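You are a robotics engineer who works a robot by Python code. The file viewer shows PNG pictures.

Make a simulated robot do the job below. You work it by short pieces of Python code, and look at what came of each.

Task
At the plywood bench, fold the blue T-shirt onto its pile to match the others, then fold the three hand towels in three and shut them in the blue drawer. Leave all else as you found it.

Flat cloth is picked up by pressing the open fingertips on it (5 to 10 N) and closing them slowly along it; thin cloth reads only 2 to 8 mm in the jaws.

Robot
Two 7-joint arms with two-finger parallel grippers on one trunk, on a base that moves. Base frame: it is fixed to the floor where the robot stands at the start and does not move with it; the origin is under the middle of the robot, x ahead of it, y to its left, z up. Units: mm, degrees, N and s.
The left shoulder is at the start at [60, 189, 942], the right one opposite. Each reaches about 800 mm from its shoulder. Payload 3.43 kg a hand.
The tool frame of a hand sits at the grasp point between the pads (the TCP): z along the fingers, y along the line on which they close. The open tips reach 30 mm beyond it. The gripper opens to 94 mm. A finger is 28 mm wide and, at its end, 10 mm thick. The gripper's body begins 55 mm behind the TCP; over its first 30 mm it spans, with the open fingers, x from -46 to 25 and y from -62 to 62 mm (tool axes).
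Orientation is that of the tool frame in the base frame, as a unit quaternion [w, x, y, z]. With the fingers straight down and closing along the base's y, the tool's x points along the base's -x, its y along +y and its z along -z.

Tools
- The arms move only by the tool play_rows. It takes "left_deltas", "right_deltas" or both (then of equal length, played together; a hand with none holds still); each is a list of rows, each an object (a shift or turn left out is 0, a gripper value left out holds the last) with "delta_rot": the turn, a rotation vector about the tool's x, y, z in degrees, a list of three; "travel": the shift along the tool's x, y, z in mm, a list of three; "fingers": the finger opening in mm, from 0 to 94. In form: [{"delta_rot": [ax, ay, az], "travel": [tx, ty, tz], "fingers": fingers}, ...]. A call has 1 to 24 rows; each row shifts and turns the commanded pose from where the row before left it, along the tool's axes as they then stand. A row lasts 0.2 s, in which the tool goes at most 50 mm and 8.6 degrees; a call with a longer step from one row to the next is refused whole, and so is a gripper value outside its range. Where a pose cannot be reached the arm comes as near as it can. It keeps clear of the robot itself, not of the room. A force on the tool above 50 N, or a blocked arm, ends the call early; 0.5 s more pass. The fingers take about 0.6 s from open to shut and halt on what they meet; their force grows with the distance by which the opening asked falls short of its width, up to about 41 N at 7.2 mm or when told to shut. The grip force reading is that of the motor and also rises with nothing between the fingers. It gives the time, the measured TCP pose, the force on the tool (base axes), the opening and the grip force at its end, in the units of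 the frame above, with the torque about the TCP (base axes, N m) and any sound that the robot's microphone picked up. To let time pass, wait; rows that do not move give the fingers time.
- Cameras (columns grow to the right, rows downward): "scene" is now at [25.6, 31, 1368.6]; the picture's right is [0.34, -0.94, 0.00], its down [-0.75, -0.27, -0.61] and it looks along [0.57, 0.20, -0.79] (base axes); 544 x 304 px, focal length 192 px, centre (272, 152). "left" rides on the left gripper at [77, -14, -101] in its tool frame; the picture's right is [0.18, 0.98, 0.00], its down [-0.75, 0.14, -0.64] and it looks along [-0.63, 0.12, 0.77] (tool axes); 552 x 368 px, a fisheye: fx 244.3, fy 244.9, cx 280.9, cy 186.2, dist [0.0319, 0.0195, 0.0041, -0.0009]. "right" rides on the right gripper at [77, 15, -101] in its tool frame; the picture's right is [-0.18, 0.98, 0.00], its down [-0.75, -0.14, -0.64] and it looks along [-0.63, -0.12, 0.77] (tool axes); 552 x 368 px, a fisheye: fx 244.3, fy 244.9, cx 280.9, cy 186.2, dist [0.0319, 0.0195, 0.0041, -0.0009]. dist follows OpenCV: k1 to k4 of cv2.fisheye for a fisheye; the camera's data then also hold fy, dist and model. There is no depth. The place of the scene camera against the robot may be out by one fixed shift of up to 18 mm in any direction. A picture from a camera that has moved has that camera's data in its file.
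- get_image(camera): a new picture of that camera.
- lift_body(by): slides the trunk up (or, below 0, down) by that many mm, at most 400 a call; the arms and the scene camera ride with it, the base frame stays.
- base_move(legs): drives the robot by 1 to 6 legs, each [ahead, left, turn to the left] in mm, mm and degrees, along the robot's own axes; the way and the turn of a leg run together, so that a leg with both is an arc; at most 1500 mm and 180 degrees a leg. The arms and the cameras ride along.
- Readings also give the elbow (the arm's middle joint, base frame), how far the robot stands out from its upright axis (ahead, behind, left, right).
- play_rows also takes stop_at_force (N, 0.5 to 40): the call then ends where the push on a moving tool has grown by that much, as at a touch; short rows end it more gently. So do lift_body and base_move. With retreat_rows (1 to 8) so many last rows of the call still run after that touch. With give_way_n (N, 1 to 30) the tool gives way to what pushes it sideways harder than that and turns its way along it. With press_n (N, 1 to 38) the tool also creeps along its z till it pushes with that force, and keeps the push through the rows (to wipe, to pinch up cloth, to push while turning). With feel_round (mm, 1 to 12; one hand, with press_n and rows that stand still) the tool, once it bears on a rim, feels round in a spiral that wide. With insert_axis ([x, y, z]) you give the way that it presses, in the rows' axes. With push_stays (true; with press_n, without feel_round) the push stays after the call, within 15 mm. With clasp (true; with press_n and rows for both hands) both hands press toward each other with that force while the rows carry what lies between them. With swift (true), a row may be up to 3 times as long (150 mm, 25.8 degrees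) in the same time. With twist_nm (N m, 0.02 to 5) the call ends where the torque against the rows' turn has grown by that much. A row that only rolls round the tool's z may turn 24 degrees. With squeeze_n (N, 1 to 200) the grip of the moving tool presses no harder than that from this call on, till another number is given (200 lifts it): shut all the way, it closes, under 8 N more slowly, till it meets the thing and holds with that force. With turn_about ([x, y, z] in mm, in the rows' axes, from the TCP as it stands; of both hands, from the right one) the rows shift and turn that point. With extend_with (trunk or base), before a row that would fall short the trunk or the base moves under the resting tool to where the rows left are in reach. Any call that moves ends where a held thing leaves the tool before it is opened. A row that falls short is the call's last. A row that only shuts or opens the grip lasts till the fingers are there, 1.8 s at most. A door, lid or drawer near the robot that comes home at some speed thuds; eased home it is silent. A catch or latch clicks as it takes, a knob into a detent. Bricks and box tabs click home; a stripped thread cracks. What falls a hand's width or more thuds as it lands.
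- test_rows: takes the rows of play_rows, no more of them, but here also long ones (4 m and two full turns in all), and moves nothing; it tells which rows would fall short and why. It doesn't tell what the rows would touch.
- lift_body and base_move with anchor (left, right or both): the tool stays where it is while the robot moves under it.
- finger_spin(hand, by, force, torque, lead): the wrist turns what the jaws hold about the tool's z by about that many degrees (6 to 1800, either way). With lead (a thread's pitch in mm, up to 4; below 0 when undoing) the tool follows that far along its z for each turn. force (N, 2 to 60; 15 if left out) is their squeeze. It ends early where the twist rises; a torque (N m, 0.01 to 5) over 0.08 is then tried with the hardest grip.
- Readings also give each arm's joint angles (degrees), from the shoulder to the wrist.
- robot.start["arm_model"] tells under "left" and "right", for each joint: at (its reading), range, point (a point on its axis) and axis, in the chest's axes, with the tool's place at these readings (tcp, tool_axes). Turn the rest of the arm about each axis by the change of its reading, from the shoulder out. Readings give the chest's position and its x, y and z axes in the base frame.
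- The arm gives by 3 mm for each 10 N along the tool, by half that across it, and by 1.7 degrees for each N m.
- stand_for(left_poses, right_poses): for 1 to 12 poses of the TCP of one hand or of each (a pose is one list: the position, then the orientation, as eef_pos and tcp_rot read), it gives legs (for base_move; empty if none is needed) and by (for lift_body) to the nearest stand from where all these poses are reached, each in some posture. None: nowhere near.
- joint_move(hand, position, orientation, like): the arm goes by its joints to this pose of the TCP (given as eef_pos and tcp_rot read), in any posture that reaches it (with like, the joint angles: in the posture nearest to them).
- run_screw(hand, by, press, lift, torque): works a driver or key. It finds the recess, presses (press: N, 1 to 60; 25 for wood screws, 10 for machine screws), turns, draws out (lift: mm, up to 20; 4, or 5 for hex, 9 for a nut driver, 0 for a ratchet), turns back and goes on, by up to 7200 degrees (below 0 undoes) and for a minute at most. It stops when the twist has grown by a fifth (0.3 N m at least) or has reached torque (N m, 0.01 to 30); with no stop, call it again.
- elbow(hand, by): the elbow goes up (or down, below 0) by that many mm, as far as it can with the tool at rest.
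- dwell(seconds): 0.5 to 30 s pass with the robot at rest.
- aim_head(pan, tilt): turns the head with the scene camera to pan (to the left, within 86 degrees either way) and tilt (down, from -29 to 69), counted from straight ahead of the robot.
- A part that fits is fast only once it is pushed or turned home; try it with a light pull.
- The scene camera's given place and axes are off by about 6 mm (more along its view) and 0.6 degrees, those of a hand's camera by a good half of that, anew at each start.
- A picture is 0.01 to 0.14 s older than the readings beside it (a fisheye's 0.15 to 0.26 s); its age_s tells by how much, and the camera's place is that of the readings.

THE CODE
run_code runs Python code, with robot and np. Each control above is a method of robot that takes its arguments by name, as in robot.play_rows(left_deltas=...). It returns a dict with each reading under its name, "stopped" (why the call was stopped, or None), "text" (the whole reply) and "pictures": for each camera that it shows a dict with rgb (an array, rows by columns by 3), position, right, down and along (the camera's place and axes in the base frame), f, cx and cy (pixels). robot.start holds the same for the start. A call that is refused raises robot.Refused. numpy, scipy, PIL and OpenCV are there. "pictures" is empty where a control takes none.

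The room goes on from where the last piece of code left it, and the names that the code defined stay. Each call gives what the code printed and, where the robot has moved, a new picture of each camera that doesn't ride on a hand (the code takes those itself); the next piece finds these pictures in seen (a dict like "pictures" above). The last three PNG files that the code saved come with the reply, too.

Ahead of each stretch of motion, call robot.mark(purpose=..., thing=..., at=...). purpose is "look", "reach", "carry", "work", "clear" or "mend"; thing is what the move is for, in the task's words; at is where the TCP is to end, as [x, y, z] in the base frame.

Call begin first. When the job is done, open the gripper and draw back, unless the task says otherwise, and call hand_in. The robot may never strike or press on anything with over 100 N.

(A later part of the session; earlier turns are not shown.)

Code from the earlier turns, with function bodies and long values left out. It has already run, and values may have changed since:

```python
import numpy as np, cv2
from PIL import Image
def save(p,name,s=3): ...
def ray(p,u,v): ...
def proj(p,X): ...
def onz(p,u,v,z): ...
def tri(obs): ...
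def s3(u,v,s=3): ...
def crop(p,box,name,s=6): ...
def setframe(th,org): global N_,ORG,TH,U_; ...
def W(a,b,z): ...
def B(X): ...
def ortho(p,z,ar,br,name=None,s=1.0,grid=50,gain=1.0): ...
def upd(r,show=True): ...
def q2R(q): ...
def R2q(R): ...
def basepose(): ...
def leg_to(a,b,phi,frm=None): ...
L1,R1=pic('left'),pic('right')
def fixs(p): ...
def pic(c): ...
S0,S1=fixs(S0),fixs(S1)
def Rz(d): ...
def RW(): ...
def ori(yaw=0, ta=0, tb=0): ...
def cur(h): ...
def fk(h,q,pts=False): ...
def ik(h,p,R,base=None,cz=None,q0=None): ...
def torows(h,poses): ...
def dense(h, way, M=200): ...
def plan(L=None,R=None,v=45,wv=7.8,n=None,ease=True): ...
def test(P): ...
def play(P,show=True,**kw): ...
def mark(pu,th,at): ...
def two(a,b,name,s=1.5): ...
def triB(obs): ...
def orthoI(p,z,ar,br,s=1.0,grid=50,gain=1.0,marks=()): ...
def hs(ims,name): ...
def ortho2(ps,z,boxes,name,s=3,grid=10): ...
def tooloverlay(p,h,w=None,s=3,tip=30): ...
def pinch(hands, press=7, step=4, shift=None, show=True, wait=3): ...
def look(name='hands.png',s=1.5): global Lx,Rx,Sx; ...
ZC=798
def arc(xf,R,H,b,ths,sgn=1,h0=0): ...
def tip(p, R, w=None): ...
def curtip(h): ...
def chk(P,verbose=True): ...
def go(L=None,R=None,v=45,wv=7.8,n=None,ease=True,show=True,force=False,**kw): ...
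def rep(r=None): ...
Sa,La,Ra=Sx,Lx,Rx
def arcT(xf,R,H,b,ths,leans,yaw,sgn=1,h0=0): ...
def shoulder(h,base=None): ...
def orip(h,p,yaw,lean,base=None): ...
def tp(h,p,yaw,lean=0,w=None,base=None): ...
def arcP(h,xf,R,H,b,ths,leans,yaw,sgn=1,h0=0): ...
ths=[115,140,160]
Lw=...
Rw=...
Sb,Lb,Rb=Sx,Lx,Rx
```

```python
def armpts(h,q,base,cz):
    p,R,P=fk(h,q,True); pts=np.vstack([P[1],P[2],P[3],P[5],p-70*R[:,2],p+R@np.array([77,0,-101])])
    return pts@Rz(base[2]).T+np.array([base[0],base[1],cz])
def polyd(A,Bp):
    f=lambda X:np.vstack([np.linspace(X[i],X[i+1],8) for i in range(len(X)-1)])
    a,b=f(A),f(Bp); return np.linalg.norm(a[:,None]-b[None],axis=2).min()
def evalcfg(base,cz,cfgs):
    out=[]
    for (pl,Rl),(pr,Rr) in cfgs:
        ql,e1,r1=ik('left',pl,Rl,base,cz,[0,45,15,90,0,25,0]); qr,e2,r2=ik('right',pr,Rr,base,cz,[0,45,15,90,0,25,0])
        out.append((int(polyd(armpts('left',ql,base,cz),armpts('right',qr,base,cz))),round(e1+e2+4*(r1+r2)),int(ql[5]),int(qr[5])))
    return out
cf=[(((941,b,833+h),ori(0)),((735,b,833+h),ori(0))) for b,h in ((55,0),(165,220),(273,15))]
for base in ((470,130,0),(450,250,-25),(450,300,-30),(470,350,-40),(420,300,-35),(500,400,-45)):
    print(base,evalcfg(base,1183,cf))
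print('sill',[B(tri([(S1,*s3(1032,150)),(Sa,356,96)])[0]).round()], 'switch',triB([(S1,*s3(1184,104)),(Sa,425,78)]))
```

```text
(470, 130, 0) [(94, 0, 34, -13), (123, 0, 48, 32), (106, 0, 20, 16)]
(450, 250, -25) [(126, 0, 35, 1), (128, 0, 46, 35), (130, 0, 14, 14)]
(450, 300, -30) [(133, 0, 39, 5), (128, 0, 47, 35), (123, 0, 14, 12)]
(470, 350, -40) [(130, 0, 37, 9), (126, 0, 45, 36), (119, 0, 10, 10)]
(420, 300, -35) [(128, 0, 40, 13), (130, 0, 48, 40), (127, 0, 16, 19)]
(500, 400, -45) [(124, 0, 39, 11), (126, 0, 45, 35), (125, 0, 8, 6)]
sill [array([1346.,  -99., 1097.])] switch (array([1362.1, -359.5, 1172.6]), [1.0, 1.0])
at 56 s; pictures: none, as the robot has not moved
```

```python
mark('reach','blue T-shirt: hem corners',(941,52,840))
r=upd(robot.base_move(legs=[leg_to(450,300,-30)],anchor='right'))
go(L=[tip((935,170,95),ori(-160),44),tip((941,52,55),ori(-180),44)],R=[tip((760,52,90),ori(30),44),tip((736,54,55),ori(0),44)])
look()
hs([orthoI(Lx,ZC+6,(840,1040),(-60,160),3,20),orthoI(Rx,ZC+6,(640,840),(-60,160),3,20)],'o1.png')
```

```text
left tcp [870.0, 352.0, 933.0] tip [870.0, 352.0, 100.0] F [0.0, 0.3, 0.1] w 38.6 g 0.1 q [14, 24, 27, 122, 0, 7, -105]
right tcp [826.0, 41.0, 933.0] tip [826.0, 41.0, 100.0] F [0.0, -0.1, 0.2] w 38.9 g 0.1 q [-22, 38, 24, 87, 0, 30, -98]
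t 61.1 base [451.7, 299.4, -30.5] chest z 1183.1
left tcp [941.0, 51.0, 889.0] tip [941.0, 51.0, 56.0] F [0.0, 0.2, -0.2] w 44.4 g 0.1 q [-17, 63, 8, 68, 0, 41, -132]
right tcp [736.0, 54.0, 888.0] tip [736.0, 54.0, 55.0] F [0.4, -0.5, 0.3] w 44.7 g 0.1 q [-22, 31, 35, 102, 0, 12, -9]
t 64.2 base [451.7, 299.4, -30.5] chest z 1183.4
   err left [-0.3 -0.5  0.6] [0.  0.1 0.1]
   err right [-0.2 -0.4 -0.2] [0.  0.  0.1]
at 64 s; pictures: scene, hands.png, o1.png
```

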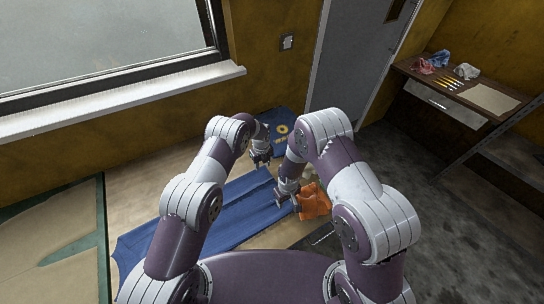

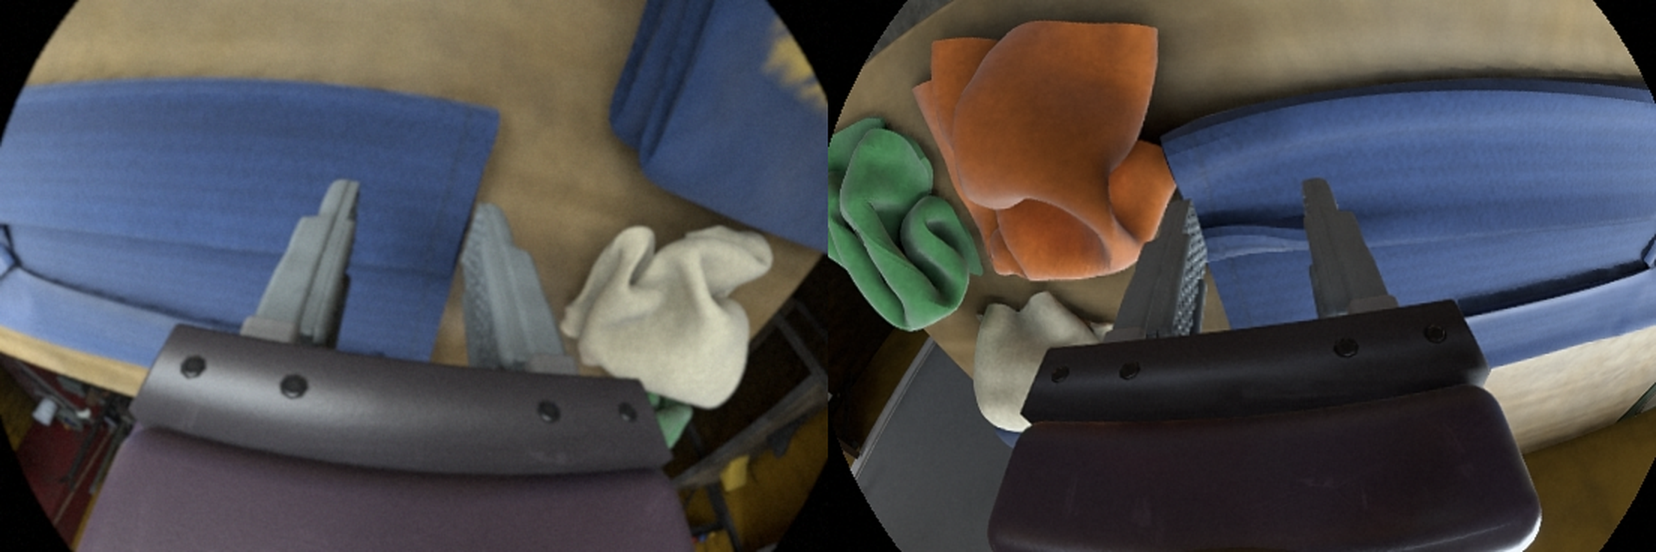

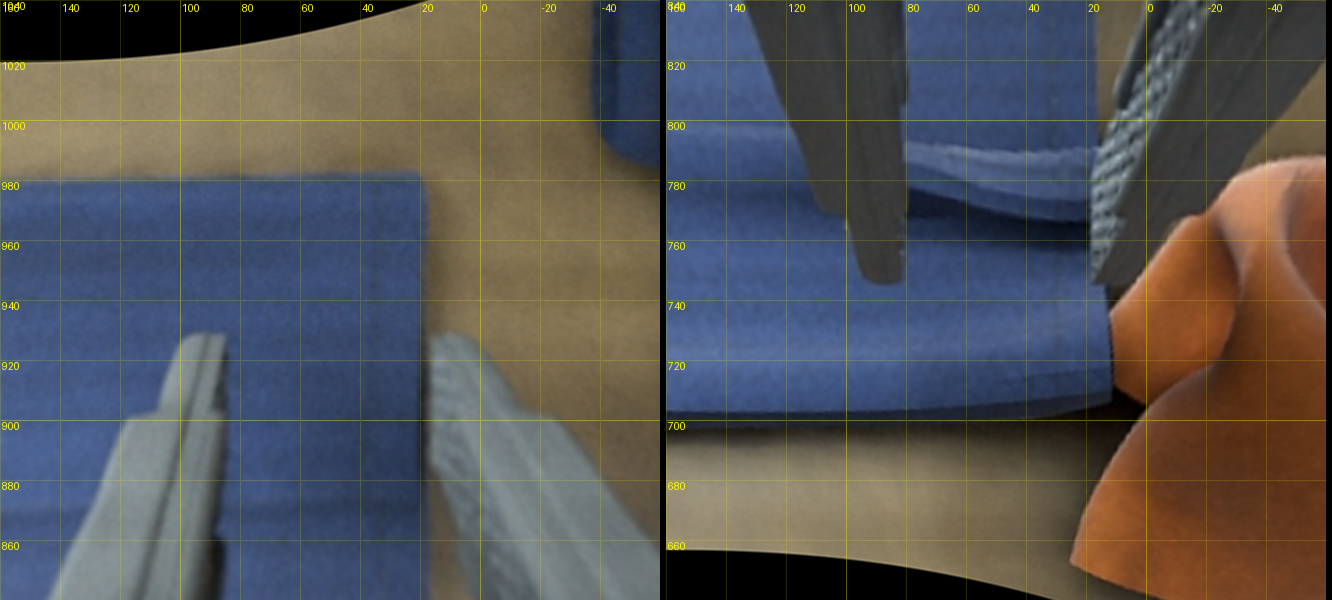

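```python
go(L=[tip((949,54,8),ori(-180))],R=[tip((734,55,10),ori(0))],v=30,show=False)
mark('work','blue T-shirt: pinch the hem',(949,75,836))
pinch(['left','right'],press=8,shift={'left':(0,21,0),'right':(0,21,0)},wait=4)
look()
```

```text
left tcp [950.0, 73.0, 834.0] tip [950.0, 73.0, 1.0] F [0.5, -2.2, 8.6] w 8.1 g 24.1 q [-15, 68, 11, 65, 0, 35, -134]
right tcp [734.0, 75.0, 837.0] tip [734.0, 75.0, 4.0] F [1.0, -2.5, 8.0] w 7.8 g 25.2 q [-26, 40, 37, 97, -2, 6, -3]
t 69.0 base [451.7, 299.4, -30.5] chest z 1183.6
at 69 s; pictures: scene, hands.png
```

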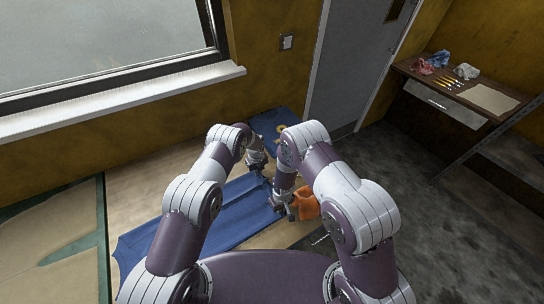

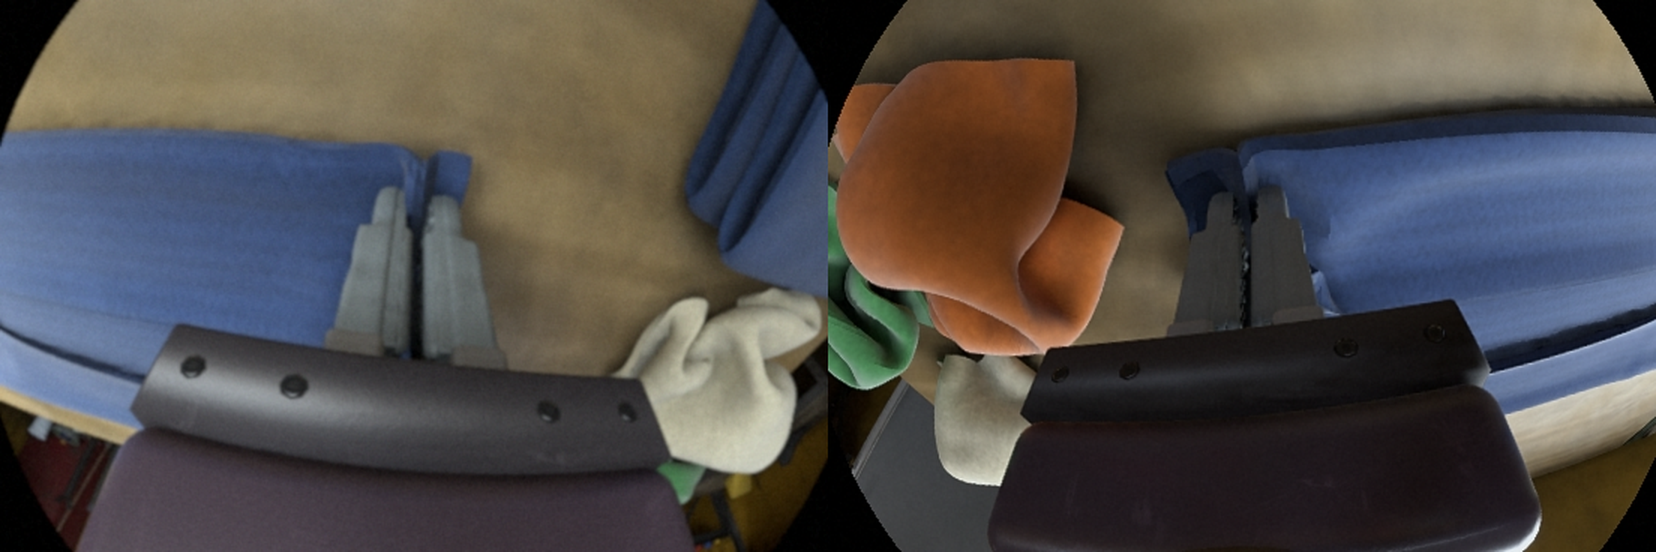

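```python
hs([orthoI(S0,0,(300,1500),(300,2300),0.4,100,gain=2.5),orthoI(S1,0,(300,1500),(300,2300),0.4,100,gain=2.5)],'o1.png')
im=np.clip(S0['rgb'][100:200,0:160].astype(float)*2.5,0,255).astype(np.uint8); Image.fromarray(im).resize((1280,800),Image.BICUBIC).save('c1.png')
im=np.clip(L1['rgb'].astype(float)*1.8,0,255).astype(np.uint8); Image.fromarray(im).resize((1104,736),Image.BICUBIC).save('c2.png')
```

```text
at 69 s; pictures: o1.png, c1.png, c2.png
```

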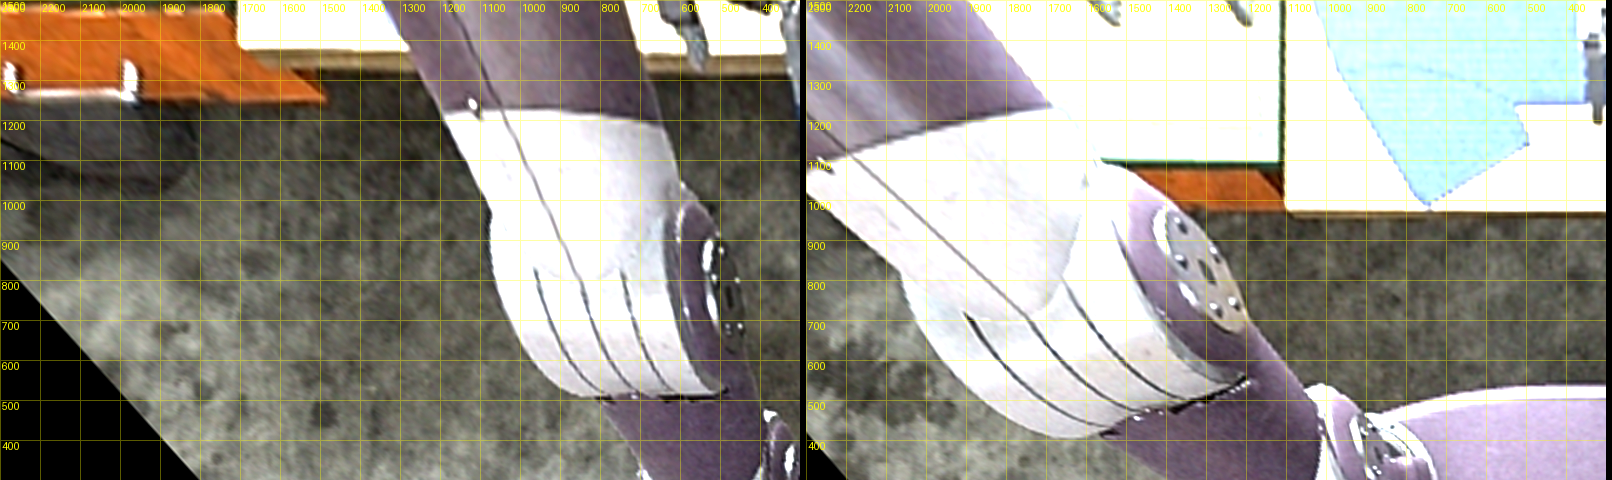

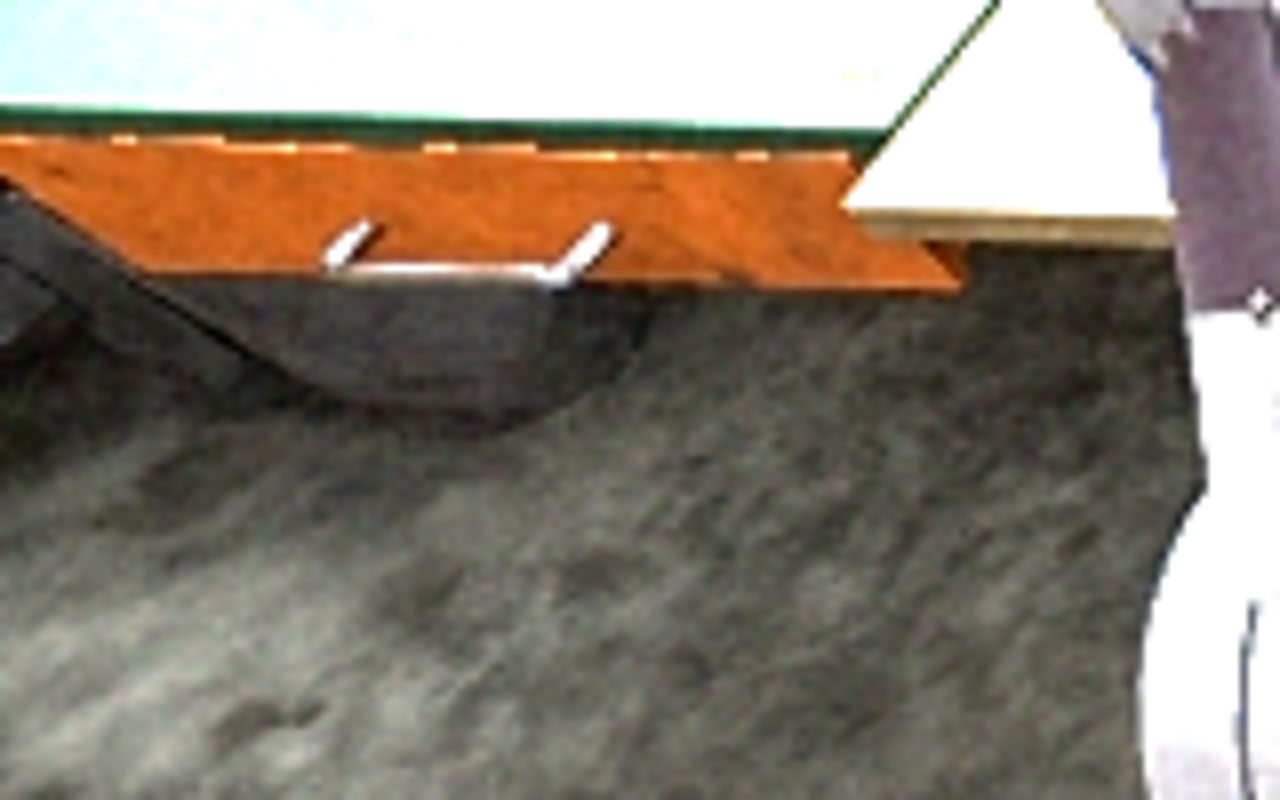

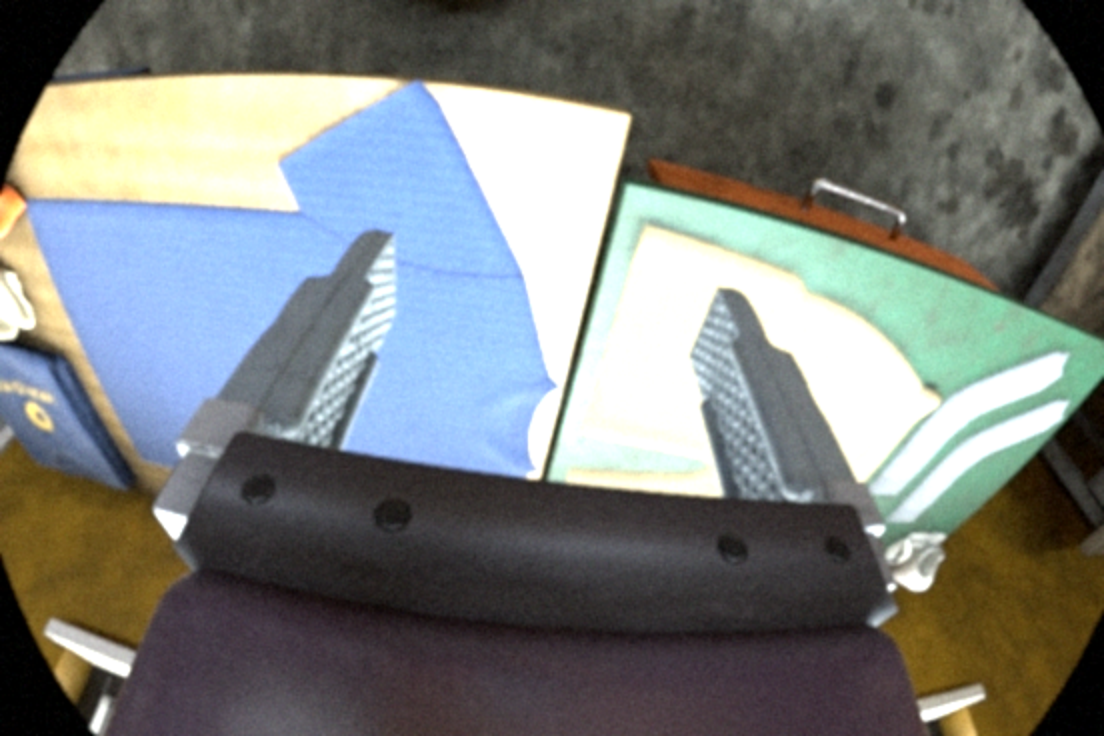

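```python
mark('work','blue T-shirt: fold the hem up to the shoulders',(949,630,853))
pts=[(88,55),(125,135),(182,200)]
go(L=[tip((950,b,h),ori(-180)) for b,h in pts],R=[tip((734,b,h),ori(0)) for b,h in pts],v=35,show=False)
look('h0.png')
bp=basepose()
r=upd(robot.base_move(legs=[leg_to(bp[0],bp[1]+355,bp[2])]))
look()
ortho(Sx,ZC+6,(550,1400),(-200,900),'o1.png',1.2);
```

```text
left tcp [963.0, 538.0, 1030.0] tip [963.0, 538.0, 197.0] F [0.1, 0.1, -0.2] w 7.8 g 23.1 q [-5, 32, 12, 93, 0, 44, -145]
right tcp [746.0, 540.0, 1031.0] tip [746.0, 540.0, 198.0] F [0.4, -0.3, 0.1] w 6.7 g 19.6 q [-44, 12, 25, 110, 0, 33, 13]
t 75.1 base [462.0, 656.5, -31.3] chest z 1183.5
at 75 s; pictures: scene, h0.png, hands.png, o1.png
```

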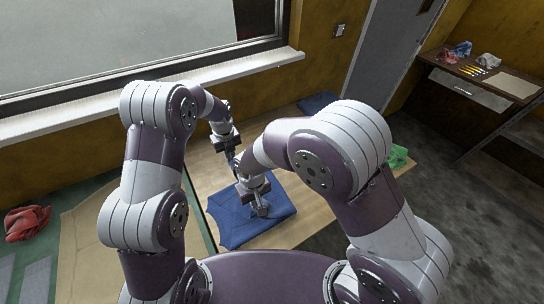

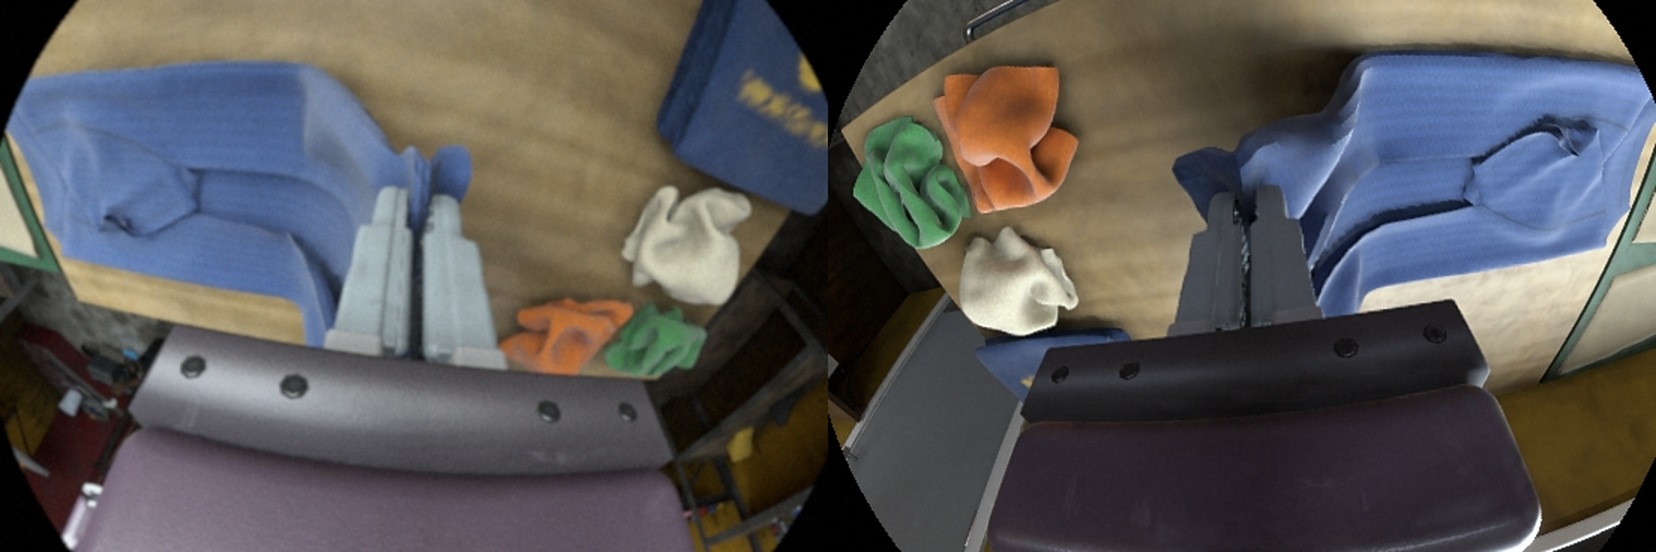

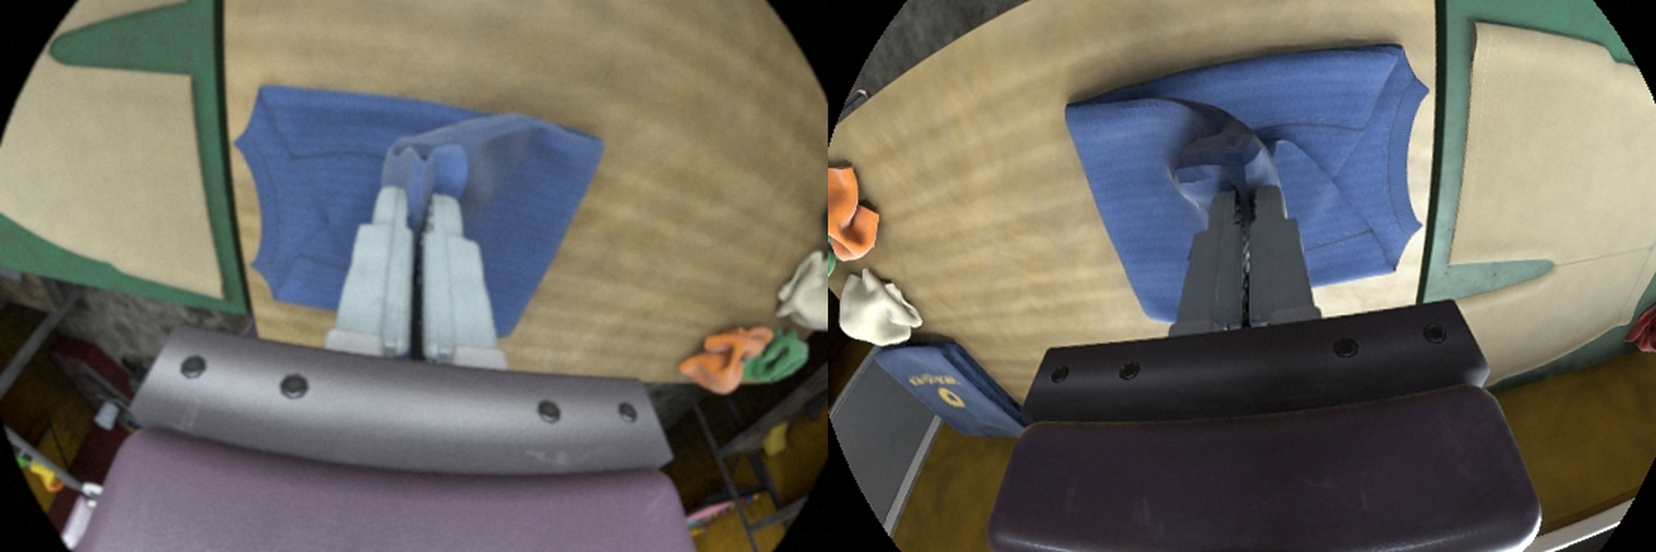

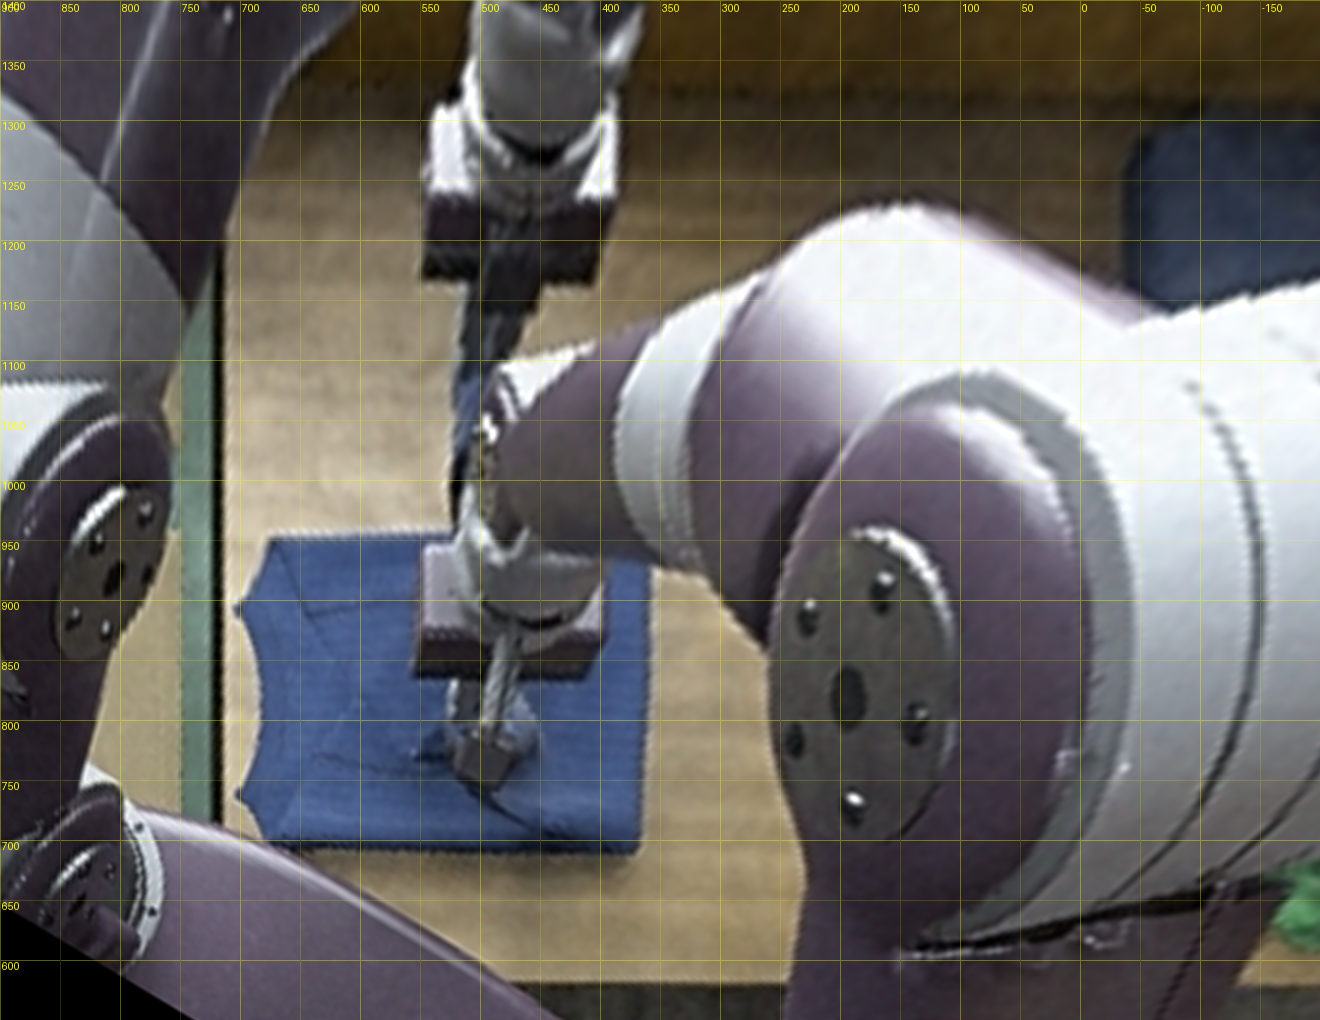

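```python
def fixs(p):
    p=dict(p); r=np.array(p['right']); f=np.cross([0,0,1.],r); f/=np.linalg.norm(f)
    p['position']=np.array(p['position'])+5*r+4*f-20*U_; return p
hs([orthoI(Lx,ZC+4,(650,1030),(300,760),1.6,20),orthoI(Rx,ZC+4,(650,1030),(300,760),1.6,20)],'o1.png')
print('near shoulder',triB([(Lx,*s3(273,299,1.5)),(Rx,*s3(1400-828,45,1.5))]),'far shoulder',triB([(Lx,*s3(261,87,1.5)),(Rx,*s3(1395-828,270,1.5))]))
print('collar',triB([(Lx,*s3(251,264,1.5)),(Rx,*s3(1429-828,91,1.5))]),triB([(Lx,*s3(235,143,1.5)),(Rx,*s3(1422-828,226,1.5))]))
print('fold',triB([(Lx,*s3(512,333,1.5)),(Rx,*s3(1066-828,105,1.5))]),triB([(Lx,*s3(603,141,1.5)),(Rx,*s3(1148-828,318,1.5))]))
```

```text
near shoulder (array([705.1, 683.5, 806.4]), [5.5, 5.5]) far shoulder (array([963.6, 685.5, 795.9]), [5.1, 5.1])
collar (array([750.4, 713.1, 797.1]), [3.9, 3.9]) (array([904.8, 715.9, 794.8]), [5.2, 5.2])
fold (array([698.6, 371.9, 804.3]), [3.0, 3.0]) (array([972.9, 364. , 807.2]), [1.7, 1.7])
at 75 s; pictures: o1.png
```

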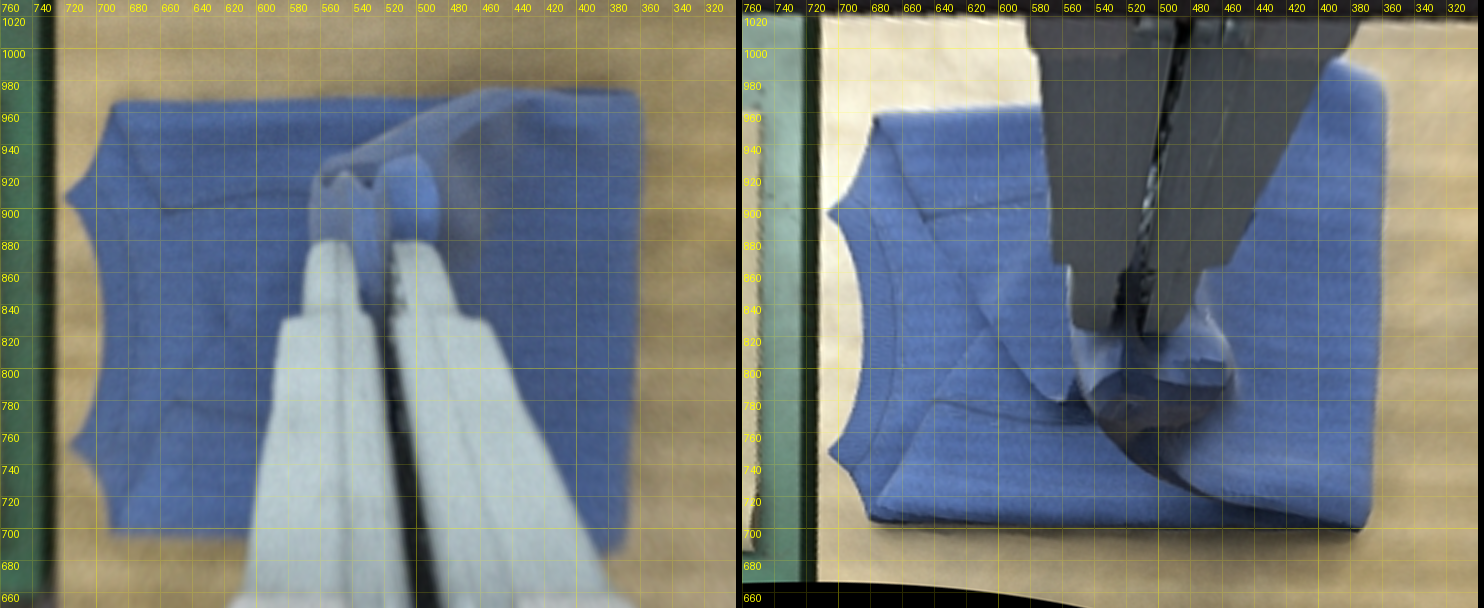

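```python
pts=[(585,130,-8),(620,65,-18),(634,24,-25)]
go(L=[tip((a,b,h),ori(-180,0,t)) for a,(b,h,t) in zip((950,944,943),pts)],R=[tip((a,b,h),ori(0,0,t)) for a,(b,h,t) in zip((734,728,727),pts)],v=32)
look('h0.png')
hs([orthoI(Lx,ZC+10,(650,1030),(300,760),1.6,20),orthoI(Rx,ZC+10,(650,1030),(300,760),1.6,20)],'o1.png')
```

```text
left hand would fall short: row 5, 6, 7, 8 (row 5: joint 3, 7 at its end (1 is at the shoulder); short by 8.0 mm and 1.0 degrees; another posture of the arm reaches the last pose; with extend_with the robot looks for a place from which the rows are in reach)
right hand would fall short: row 4, 5, 6, 7, 8 (row 4: the arm would meet the robot's body; short by 25.0 mm and 3.0 degrees; no clear posture reaches the last pose from here; it does with the base -71.0 mm ahead and 71.0 to the left; it does with the tool turned by [7.0, 12.0, -4.0] degrees about the base axes; with extend_with the robot looks for a place from which the rows are in reach)
Traceback (most recent call last):
  File "code32", line 3, in <module>
    go(L=[tip((a,b,h),ori(-180,0,t)) for a,(b,h,t) in zip((950,944,943),pts)],R=[tip((a,b,h),ori(0,0,t)) for a,(b,h,t) in zip((734,728,727),pts)],v=32)
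    ~~^^^^^^^^^^^^^^^^^^^^^^^^^^^^^^^^^^^^^^^^^^^^^^^^^^^^^^^^^^^^^^^^^^^^^^^^^^^^^^^^^^^^^^^^^^^^^^^^^^^^^^^^^^^^^^^^^^^^^^^^^^^^^^^^^^^^^^^^^^^^^^^^^
  File "code16", line 10, in go
    if not force and not chk(P): raise RuntimeError('out of reach, nothing moved')
                                 ^^^^^^^^^^^^^^^^^^^^^^^^^^^^^^^^^^^^^^^^^^^^^^^^^
RuntimeError: out of reach, nothing moved
at 75 s; pictures: scene
```

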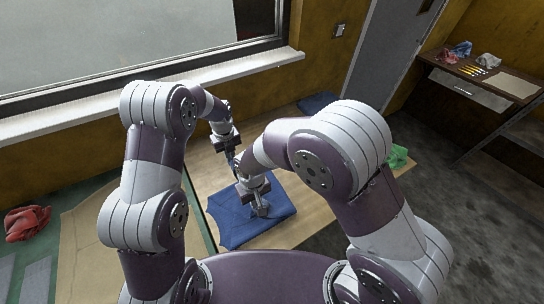

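```python
pts=[(585,130),(620,65),(634,24),(700,22),(650,12)]
P=plan(L=[tip((a,b,h),ori(-180)) for a,(b,h) in zip((950,944,943,943,943),pts)],R=[tip((a,b,h),ori(0)) for a,(b,h) in zip((734,728,727,727,727),pts)],v=32)
print(chk(P))
cf=[(((943,b,833+h),ori(-180)),((727,b,833+h),ori(0))) for b,h in ((540,200),(634,24),(700,22),(650,12),(480,330))]
for base in (basepose(),(430,740,-31),(420,760,-31)):
    print(base,evalcfg(base,1183,cf))
```

```text
right hand would fall short: row 4, 5, 6, 7, 8, 9 (row 4: the arm would meet the robot's body; short by 7.0 mm and 0.0 degrees; another posture of the arm reaches the last pose; with extend_with the robot looks for a place from which the rows are in reach)
False
[461.9562259  656.54938531 -31.3       ] [(175, 0, 41, 30), (145, 0, 12, 11), (119, 0, 8, 17), (140, 0, 10, 11), (154, 38, 55, 55)]
(430, 740, -31) [(166, 0, 53, 33), (165, 0, 25, 10), (151, 0, 19, 14), (159, 0, 22, 10), (160, 78, 55, 55)]
(420, 760, -31) [(163, 4, 55, 34), (169, 0, 28, 11), (155, 0, 22, 14), (164, 0, 26, 11), (160, 92, 55, 55)]
at 75 s; pictures: scene
```

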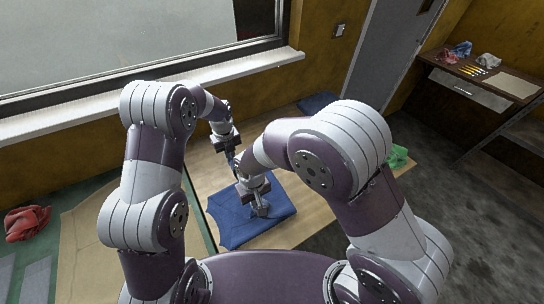

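```python
r=upd(robot.base_move(legs=[leg_to(428,745,-31)],anchor='both'),False)
pts=[(585,130),(620,65),(634,24)]
go(L=[tip((a,b,h),ori(-180)) for a,(b,h) in zip((950,944,943),pts)],R=[tip((a,b,h),ori(0)) for a,(b,h) in zip((734,728,727),pts)],v=32)
look('h0.png')
hs([orthoI(Lx,ZC+10,(650,1030),(300,760),1.6,20),orthoI(Rx,ZC+10,(650,1030),(300,760),1.6,20)],'o1.png')
```

```text
left tcp [943.0, 634.0, 857.0] tip [943.0, 634.0, 24.0] F [0.3, 0.2, 0.9] w 7.8 g 23.8 q [-2, 51, 21, 85, 0, 23, -147]
right tcp [727.0, 635.0, 858.0] tip [727.0, 635.0, 25.0] F [1.0, -0.3, 1.4] w 6.4 g 18.5 q [-47, 38, 35, 96, -1, 11, 17]
t 79.6 base [438.0, 729.2, -30.8] chest z 1183.5
   err left [-0.1  0.4  0.3] [ 0.1 -0.1  0.1]
   err right [-0.1  1.   0.5] [-0.2 -0.3  0.1]
at 80 s; pictures: scene, h0.png, o1.png
```

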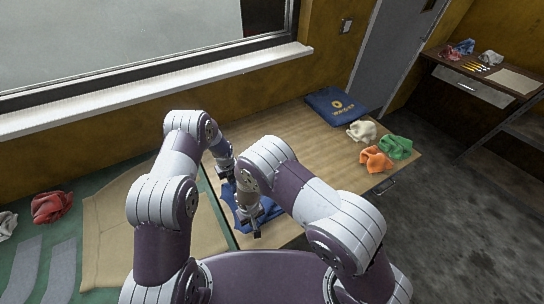

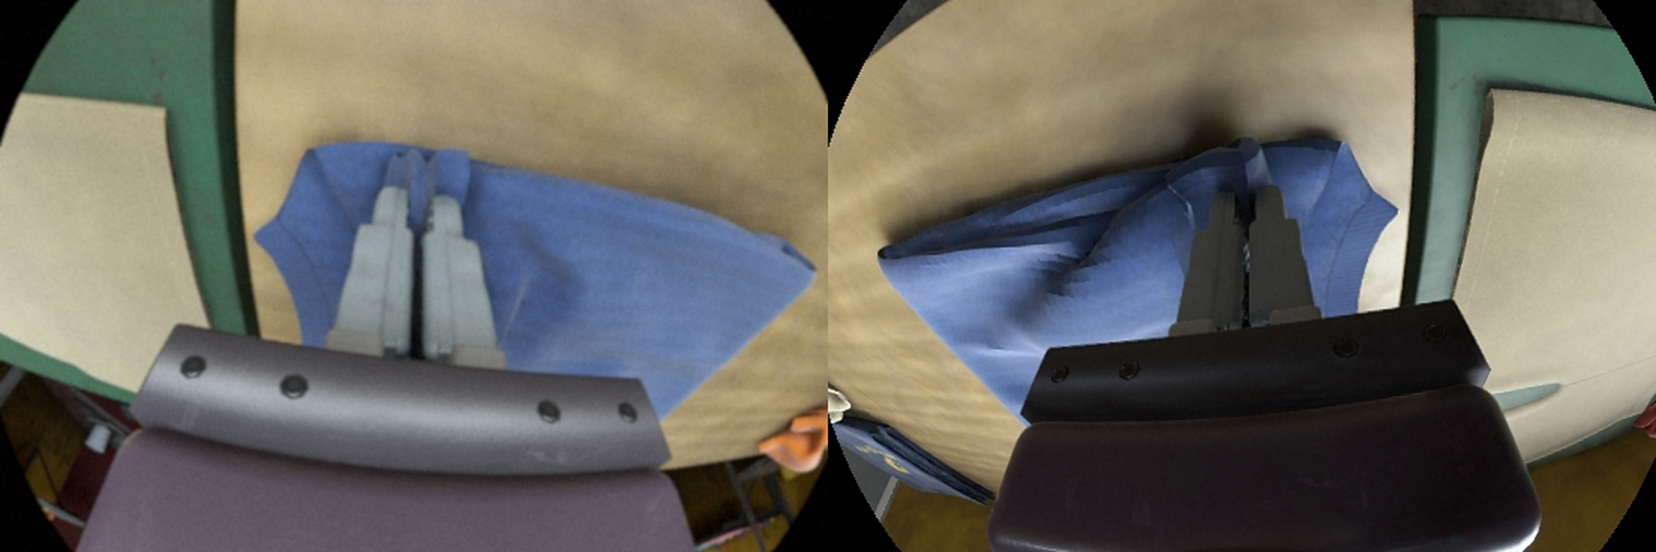

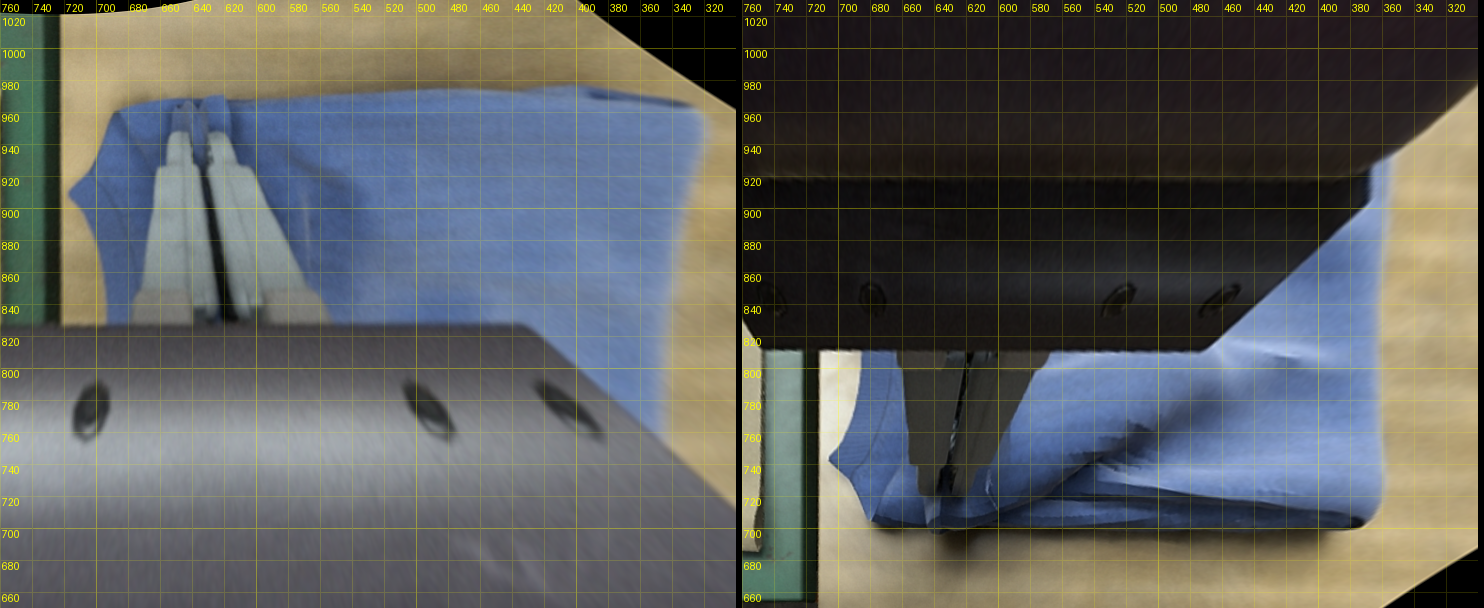

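```python
im=np.clip(Rx['rgb'][70:300,20:400].astype(float)*1.6,0,255).astype(np.uint8); Image.fromarray(im).resize((380*4,230*4),Image.BICUBIC).save('c1.png')
crop(Sx,(200,130,320,250),'c2.png',7)
```

```text
at 80 s; pictures: c1.png, c2.png
```

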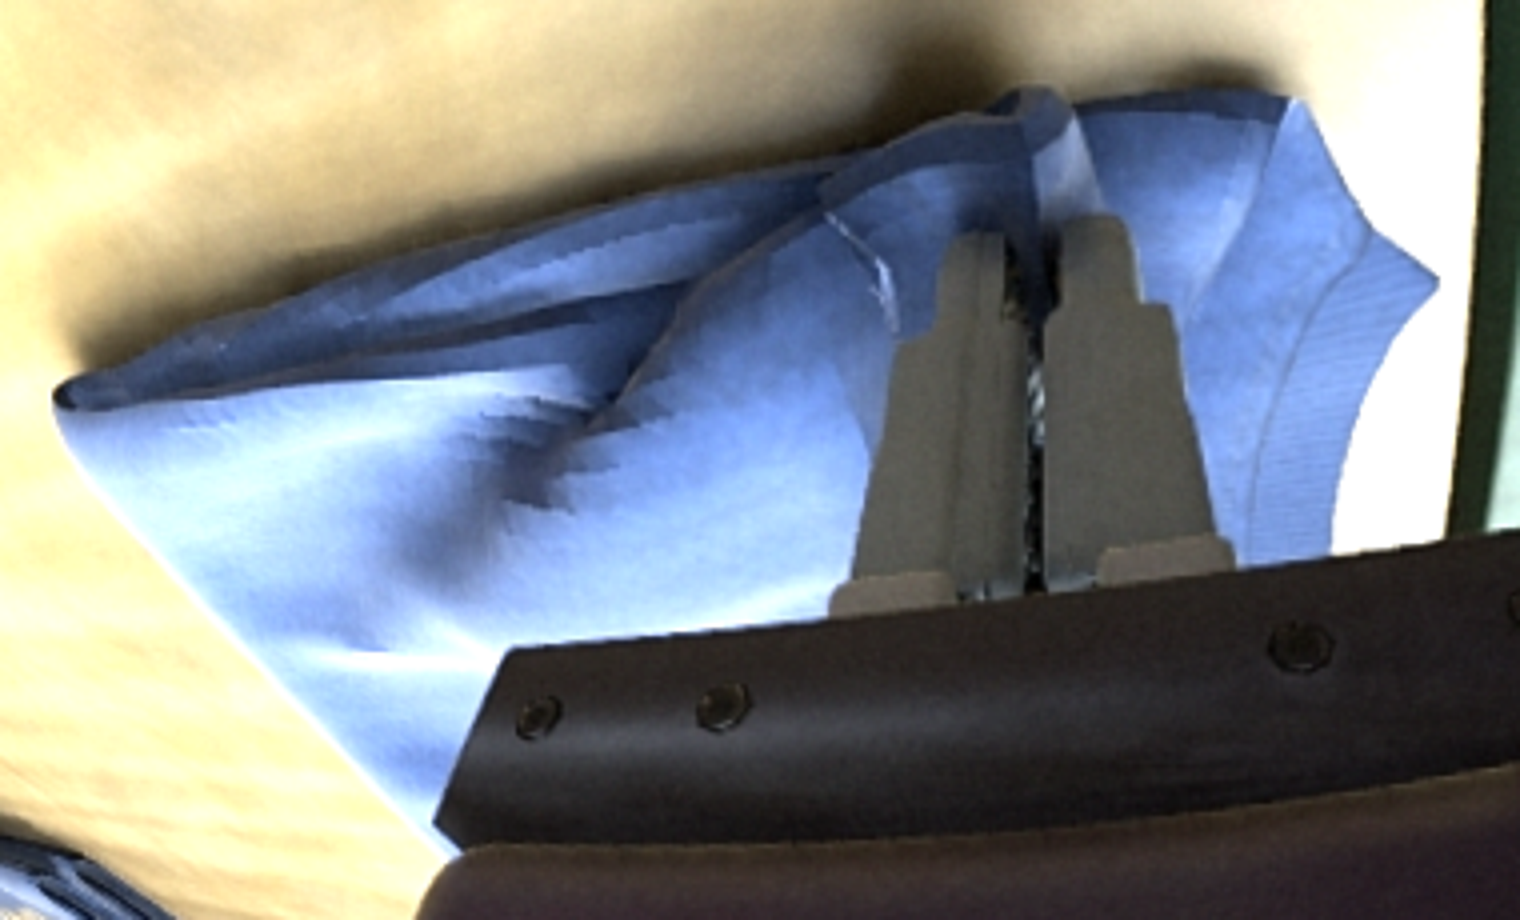

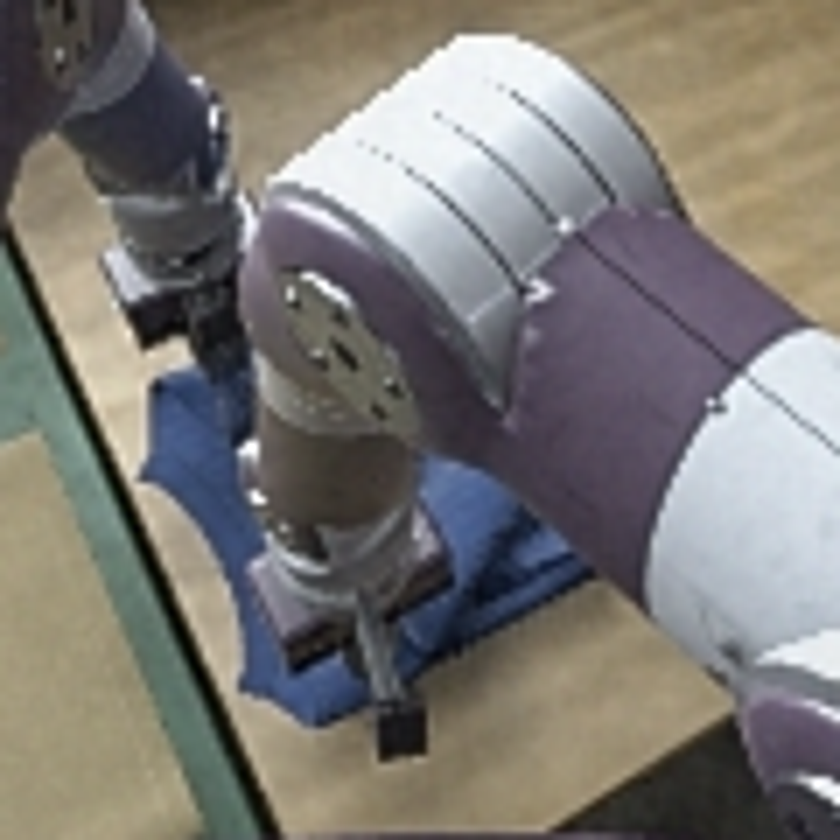

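```python
go(L=[tip((943,643,27),ori(-180))],R=[tip((724,651,29),ori(0))],n=4)
look('h0.png')
```

```text
left tcp [943.0, 643.0, 860.0] tip [943.0, 643.0, 27.0] F [-0.5, -0.4, 0.3] w 7.8 g 23.6 q [-1, 50, 22, 86, 0, 22, -149]
right tcp [724.0, 651.0, 862.0] tip [724.0, 651.0, 29.0] F [1.0, -0.7, 0.4] w 6.4 g 19.0 q [-50, 38, 35, 96, 0, 12, 18]
t 80.9 base [437.9, 729.3, -30.8] chest z 1183.4
   err left [-0.1 -0.2 -0.1] [-0.2  0.1  0. ]
   err right [ 0.3 -0.4 -0.1] [0.1 0.2 0.1]
at 81 s; pictures: scene, h0.png
```

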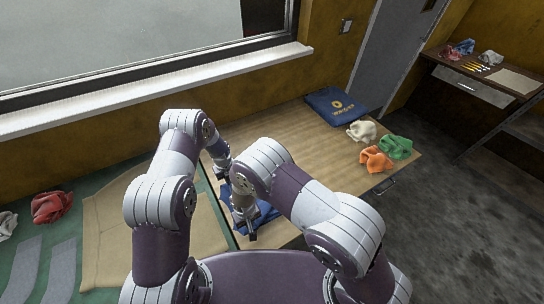

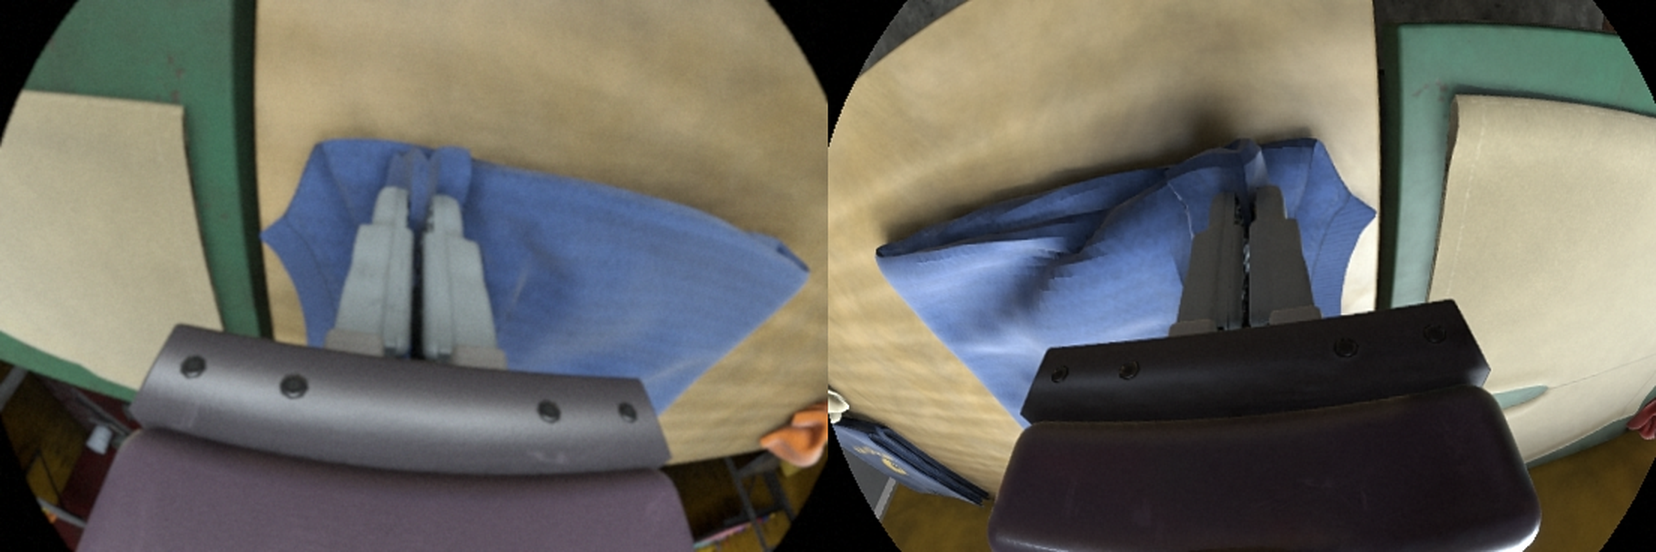

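```python
mark('clear','blue T-shirt: let go of the hem',(943,690,900))
go(L=[tip((943,650,22),ori(-180),20),tip((943,678,20),ori(-180),30),tip((943,712,21),ori(-180),38),tip((940,690,70),ori(-180),50)],
   R=[tip((724,658,24),ori(0),20),tip((724,684,21),ori(0),30),tip((724,716,22),ori(0),38),tip((730,690,70),ori(0),50)],v=22)
look('h0.png')
hs([orthoI(Lx,ZC+12,(650,1030),(300,760),1.6,20),orthoI(Rx,ZC+12,(650,1030),(300,760),1.6,20)],'o1.png')
```

```text
left tcp [940.0, 690.0, 902.0] tip [940.0, 690.0, 69.0] F [-0.1, 0.1, 0.0] w 48.7 g 0.0 q [5, 40, 23, 95, 0, 22, -154]
right tcp [730.0, 690.0, 903.0] tip [730.0, 690.0, 70.0] F [-0.1, -0.3, 0.1] w 48.4 g 0.1 q [-55, 34, 31, 96, 0, 20, 25]
t 82.9 base [437.9, 729.3, -30.8] chest z 1183.4
   err left [-0.1  0.2 -0.9] [-0.2  0.1 -0.1]
   err right [-0.1  0.3 -0.2] [ 0.   0.2 -0.3]
at 83 s; pictures: scene, h0.png, o1.png
```

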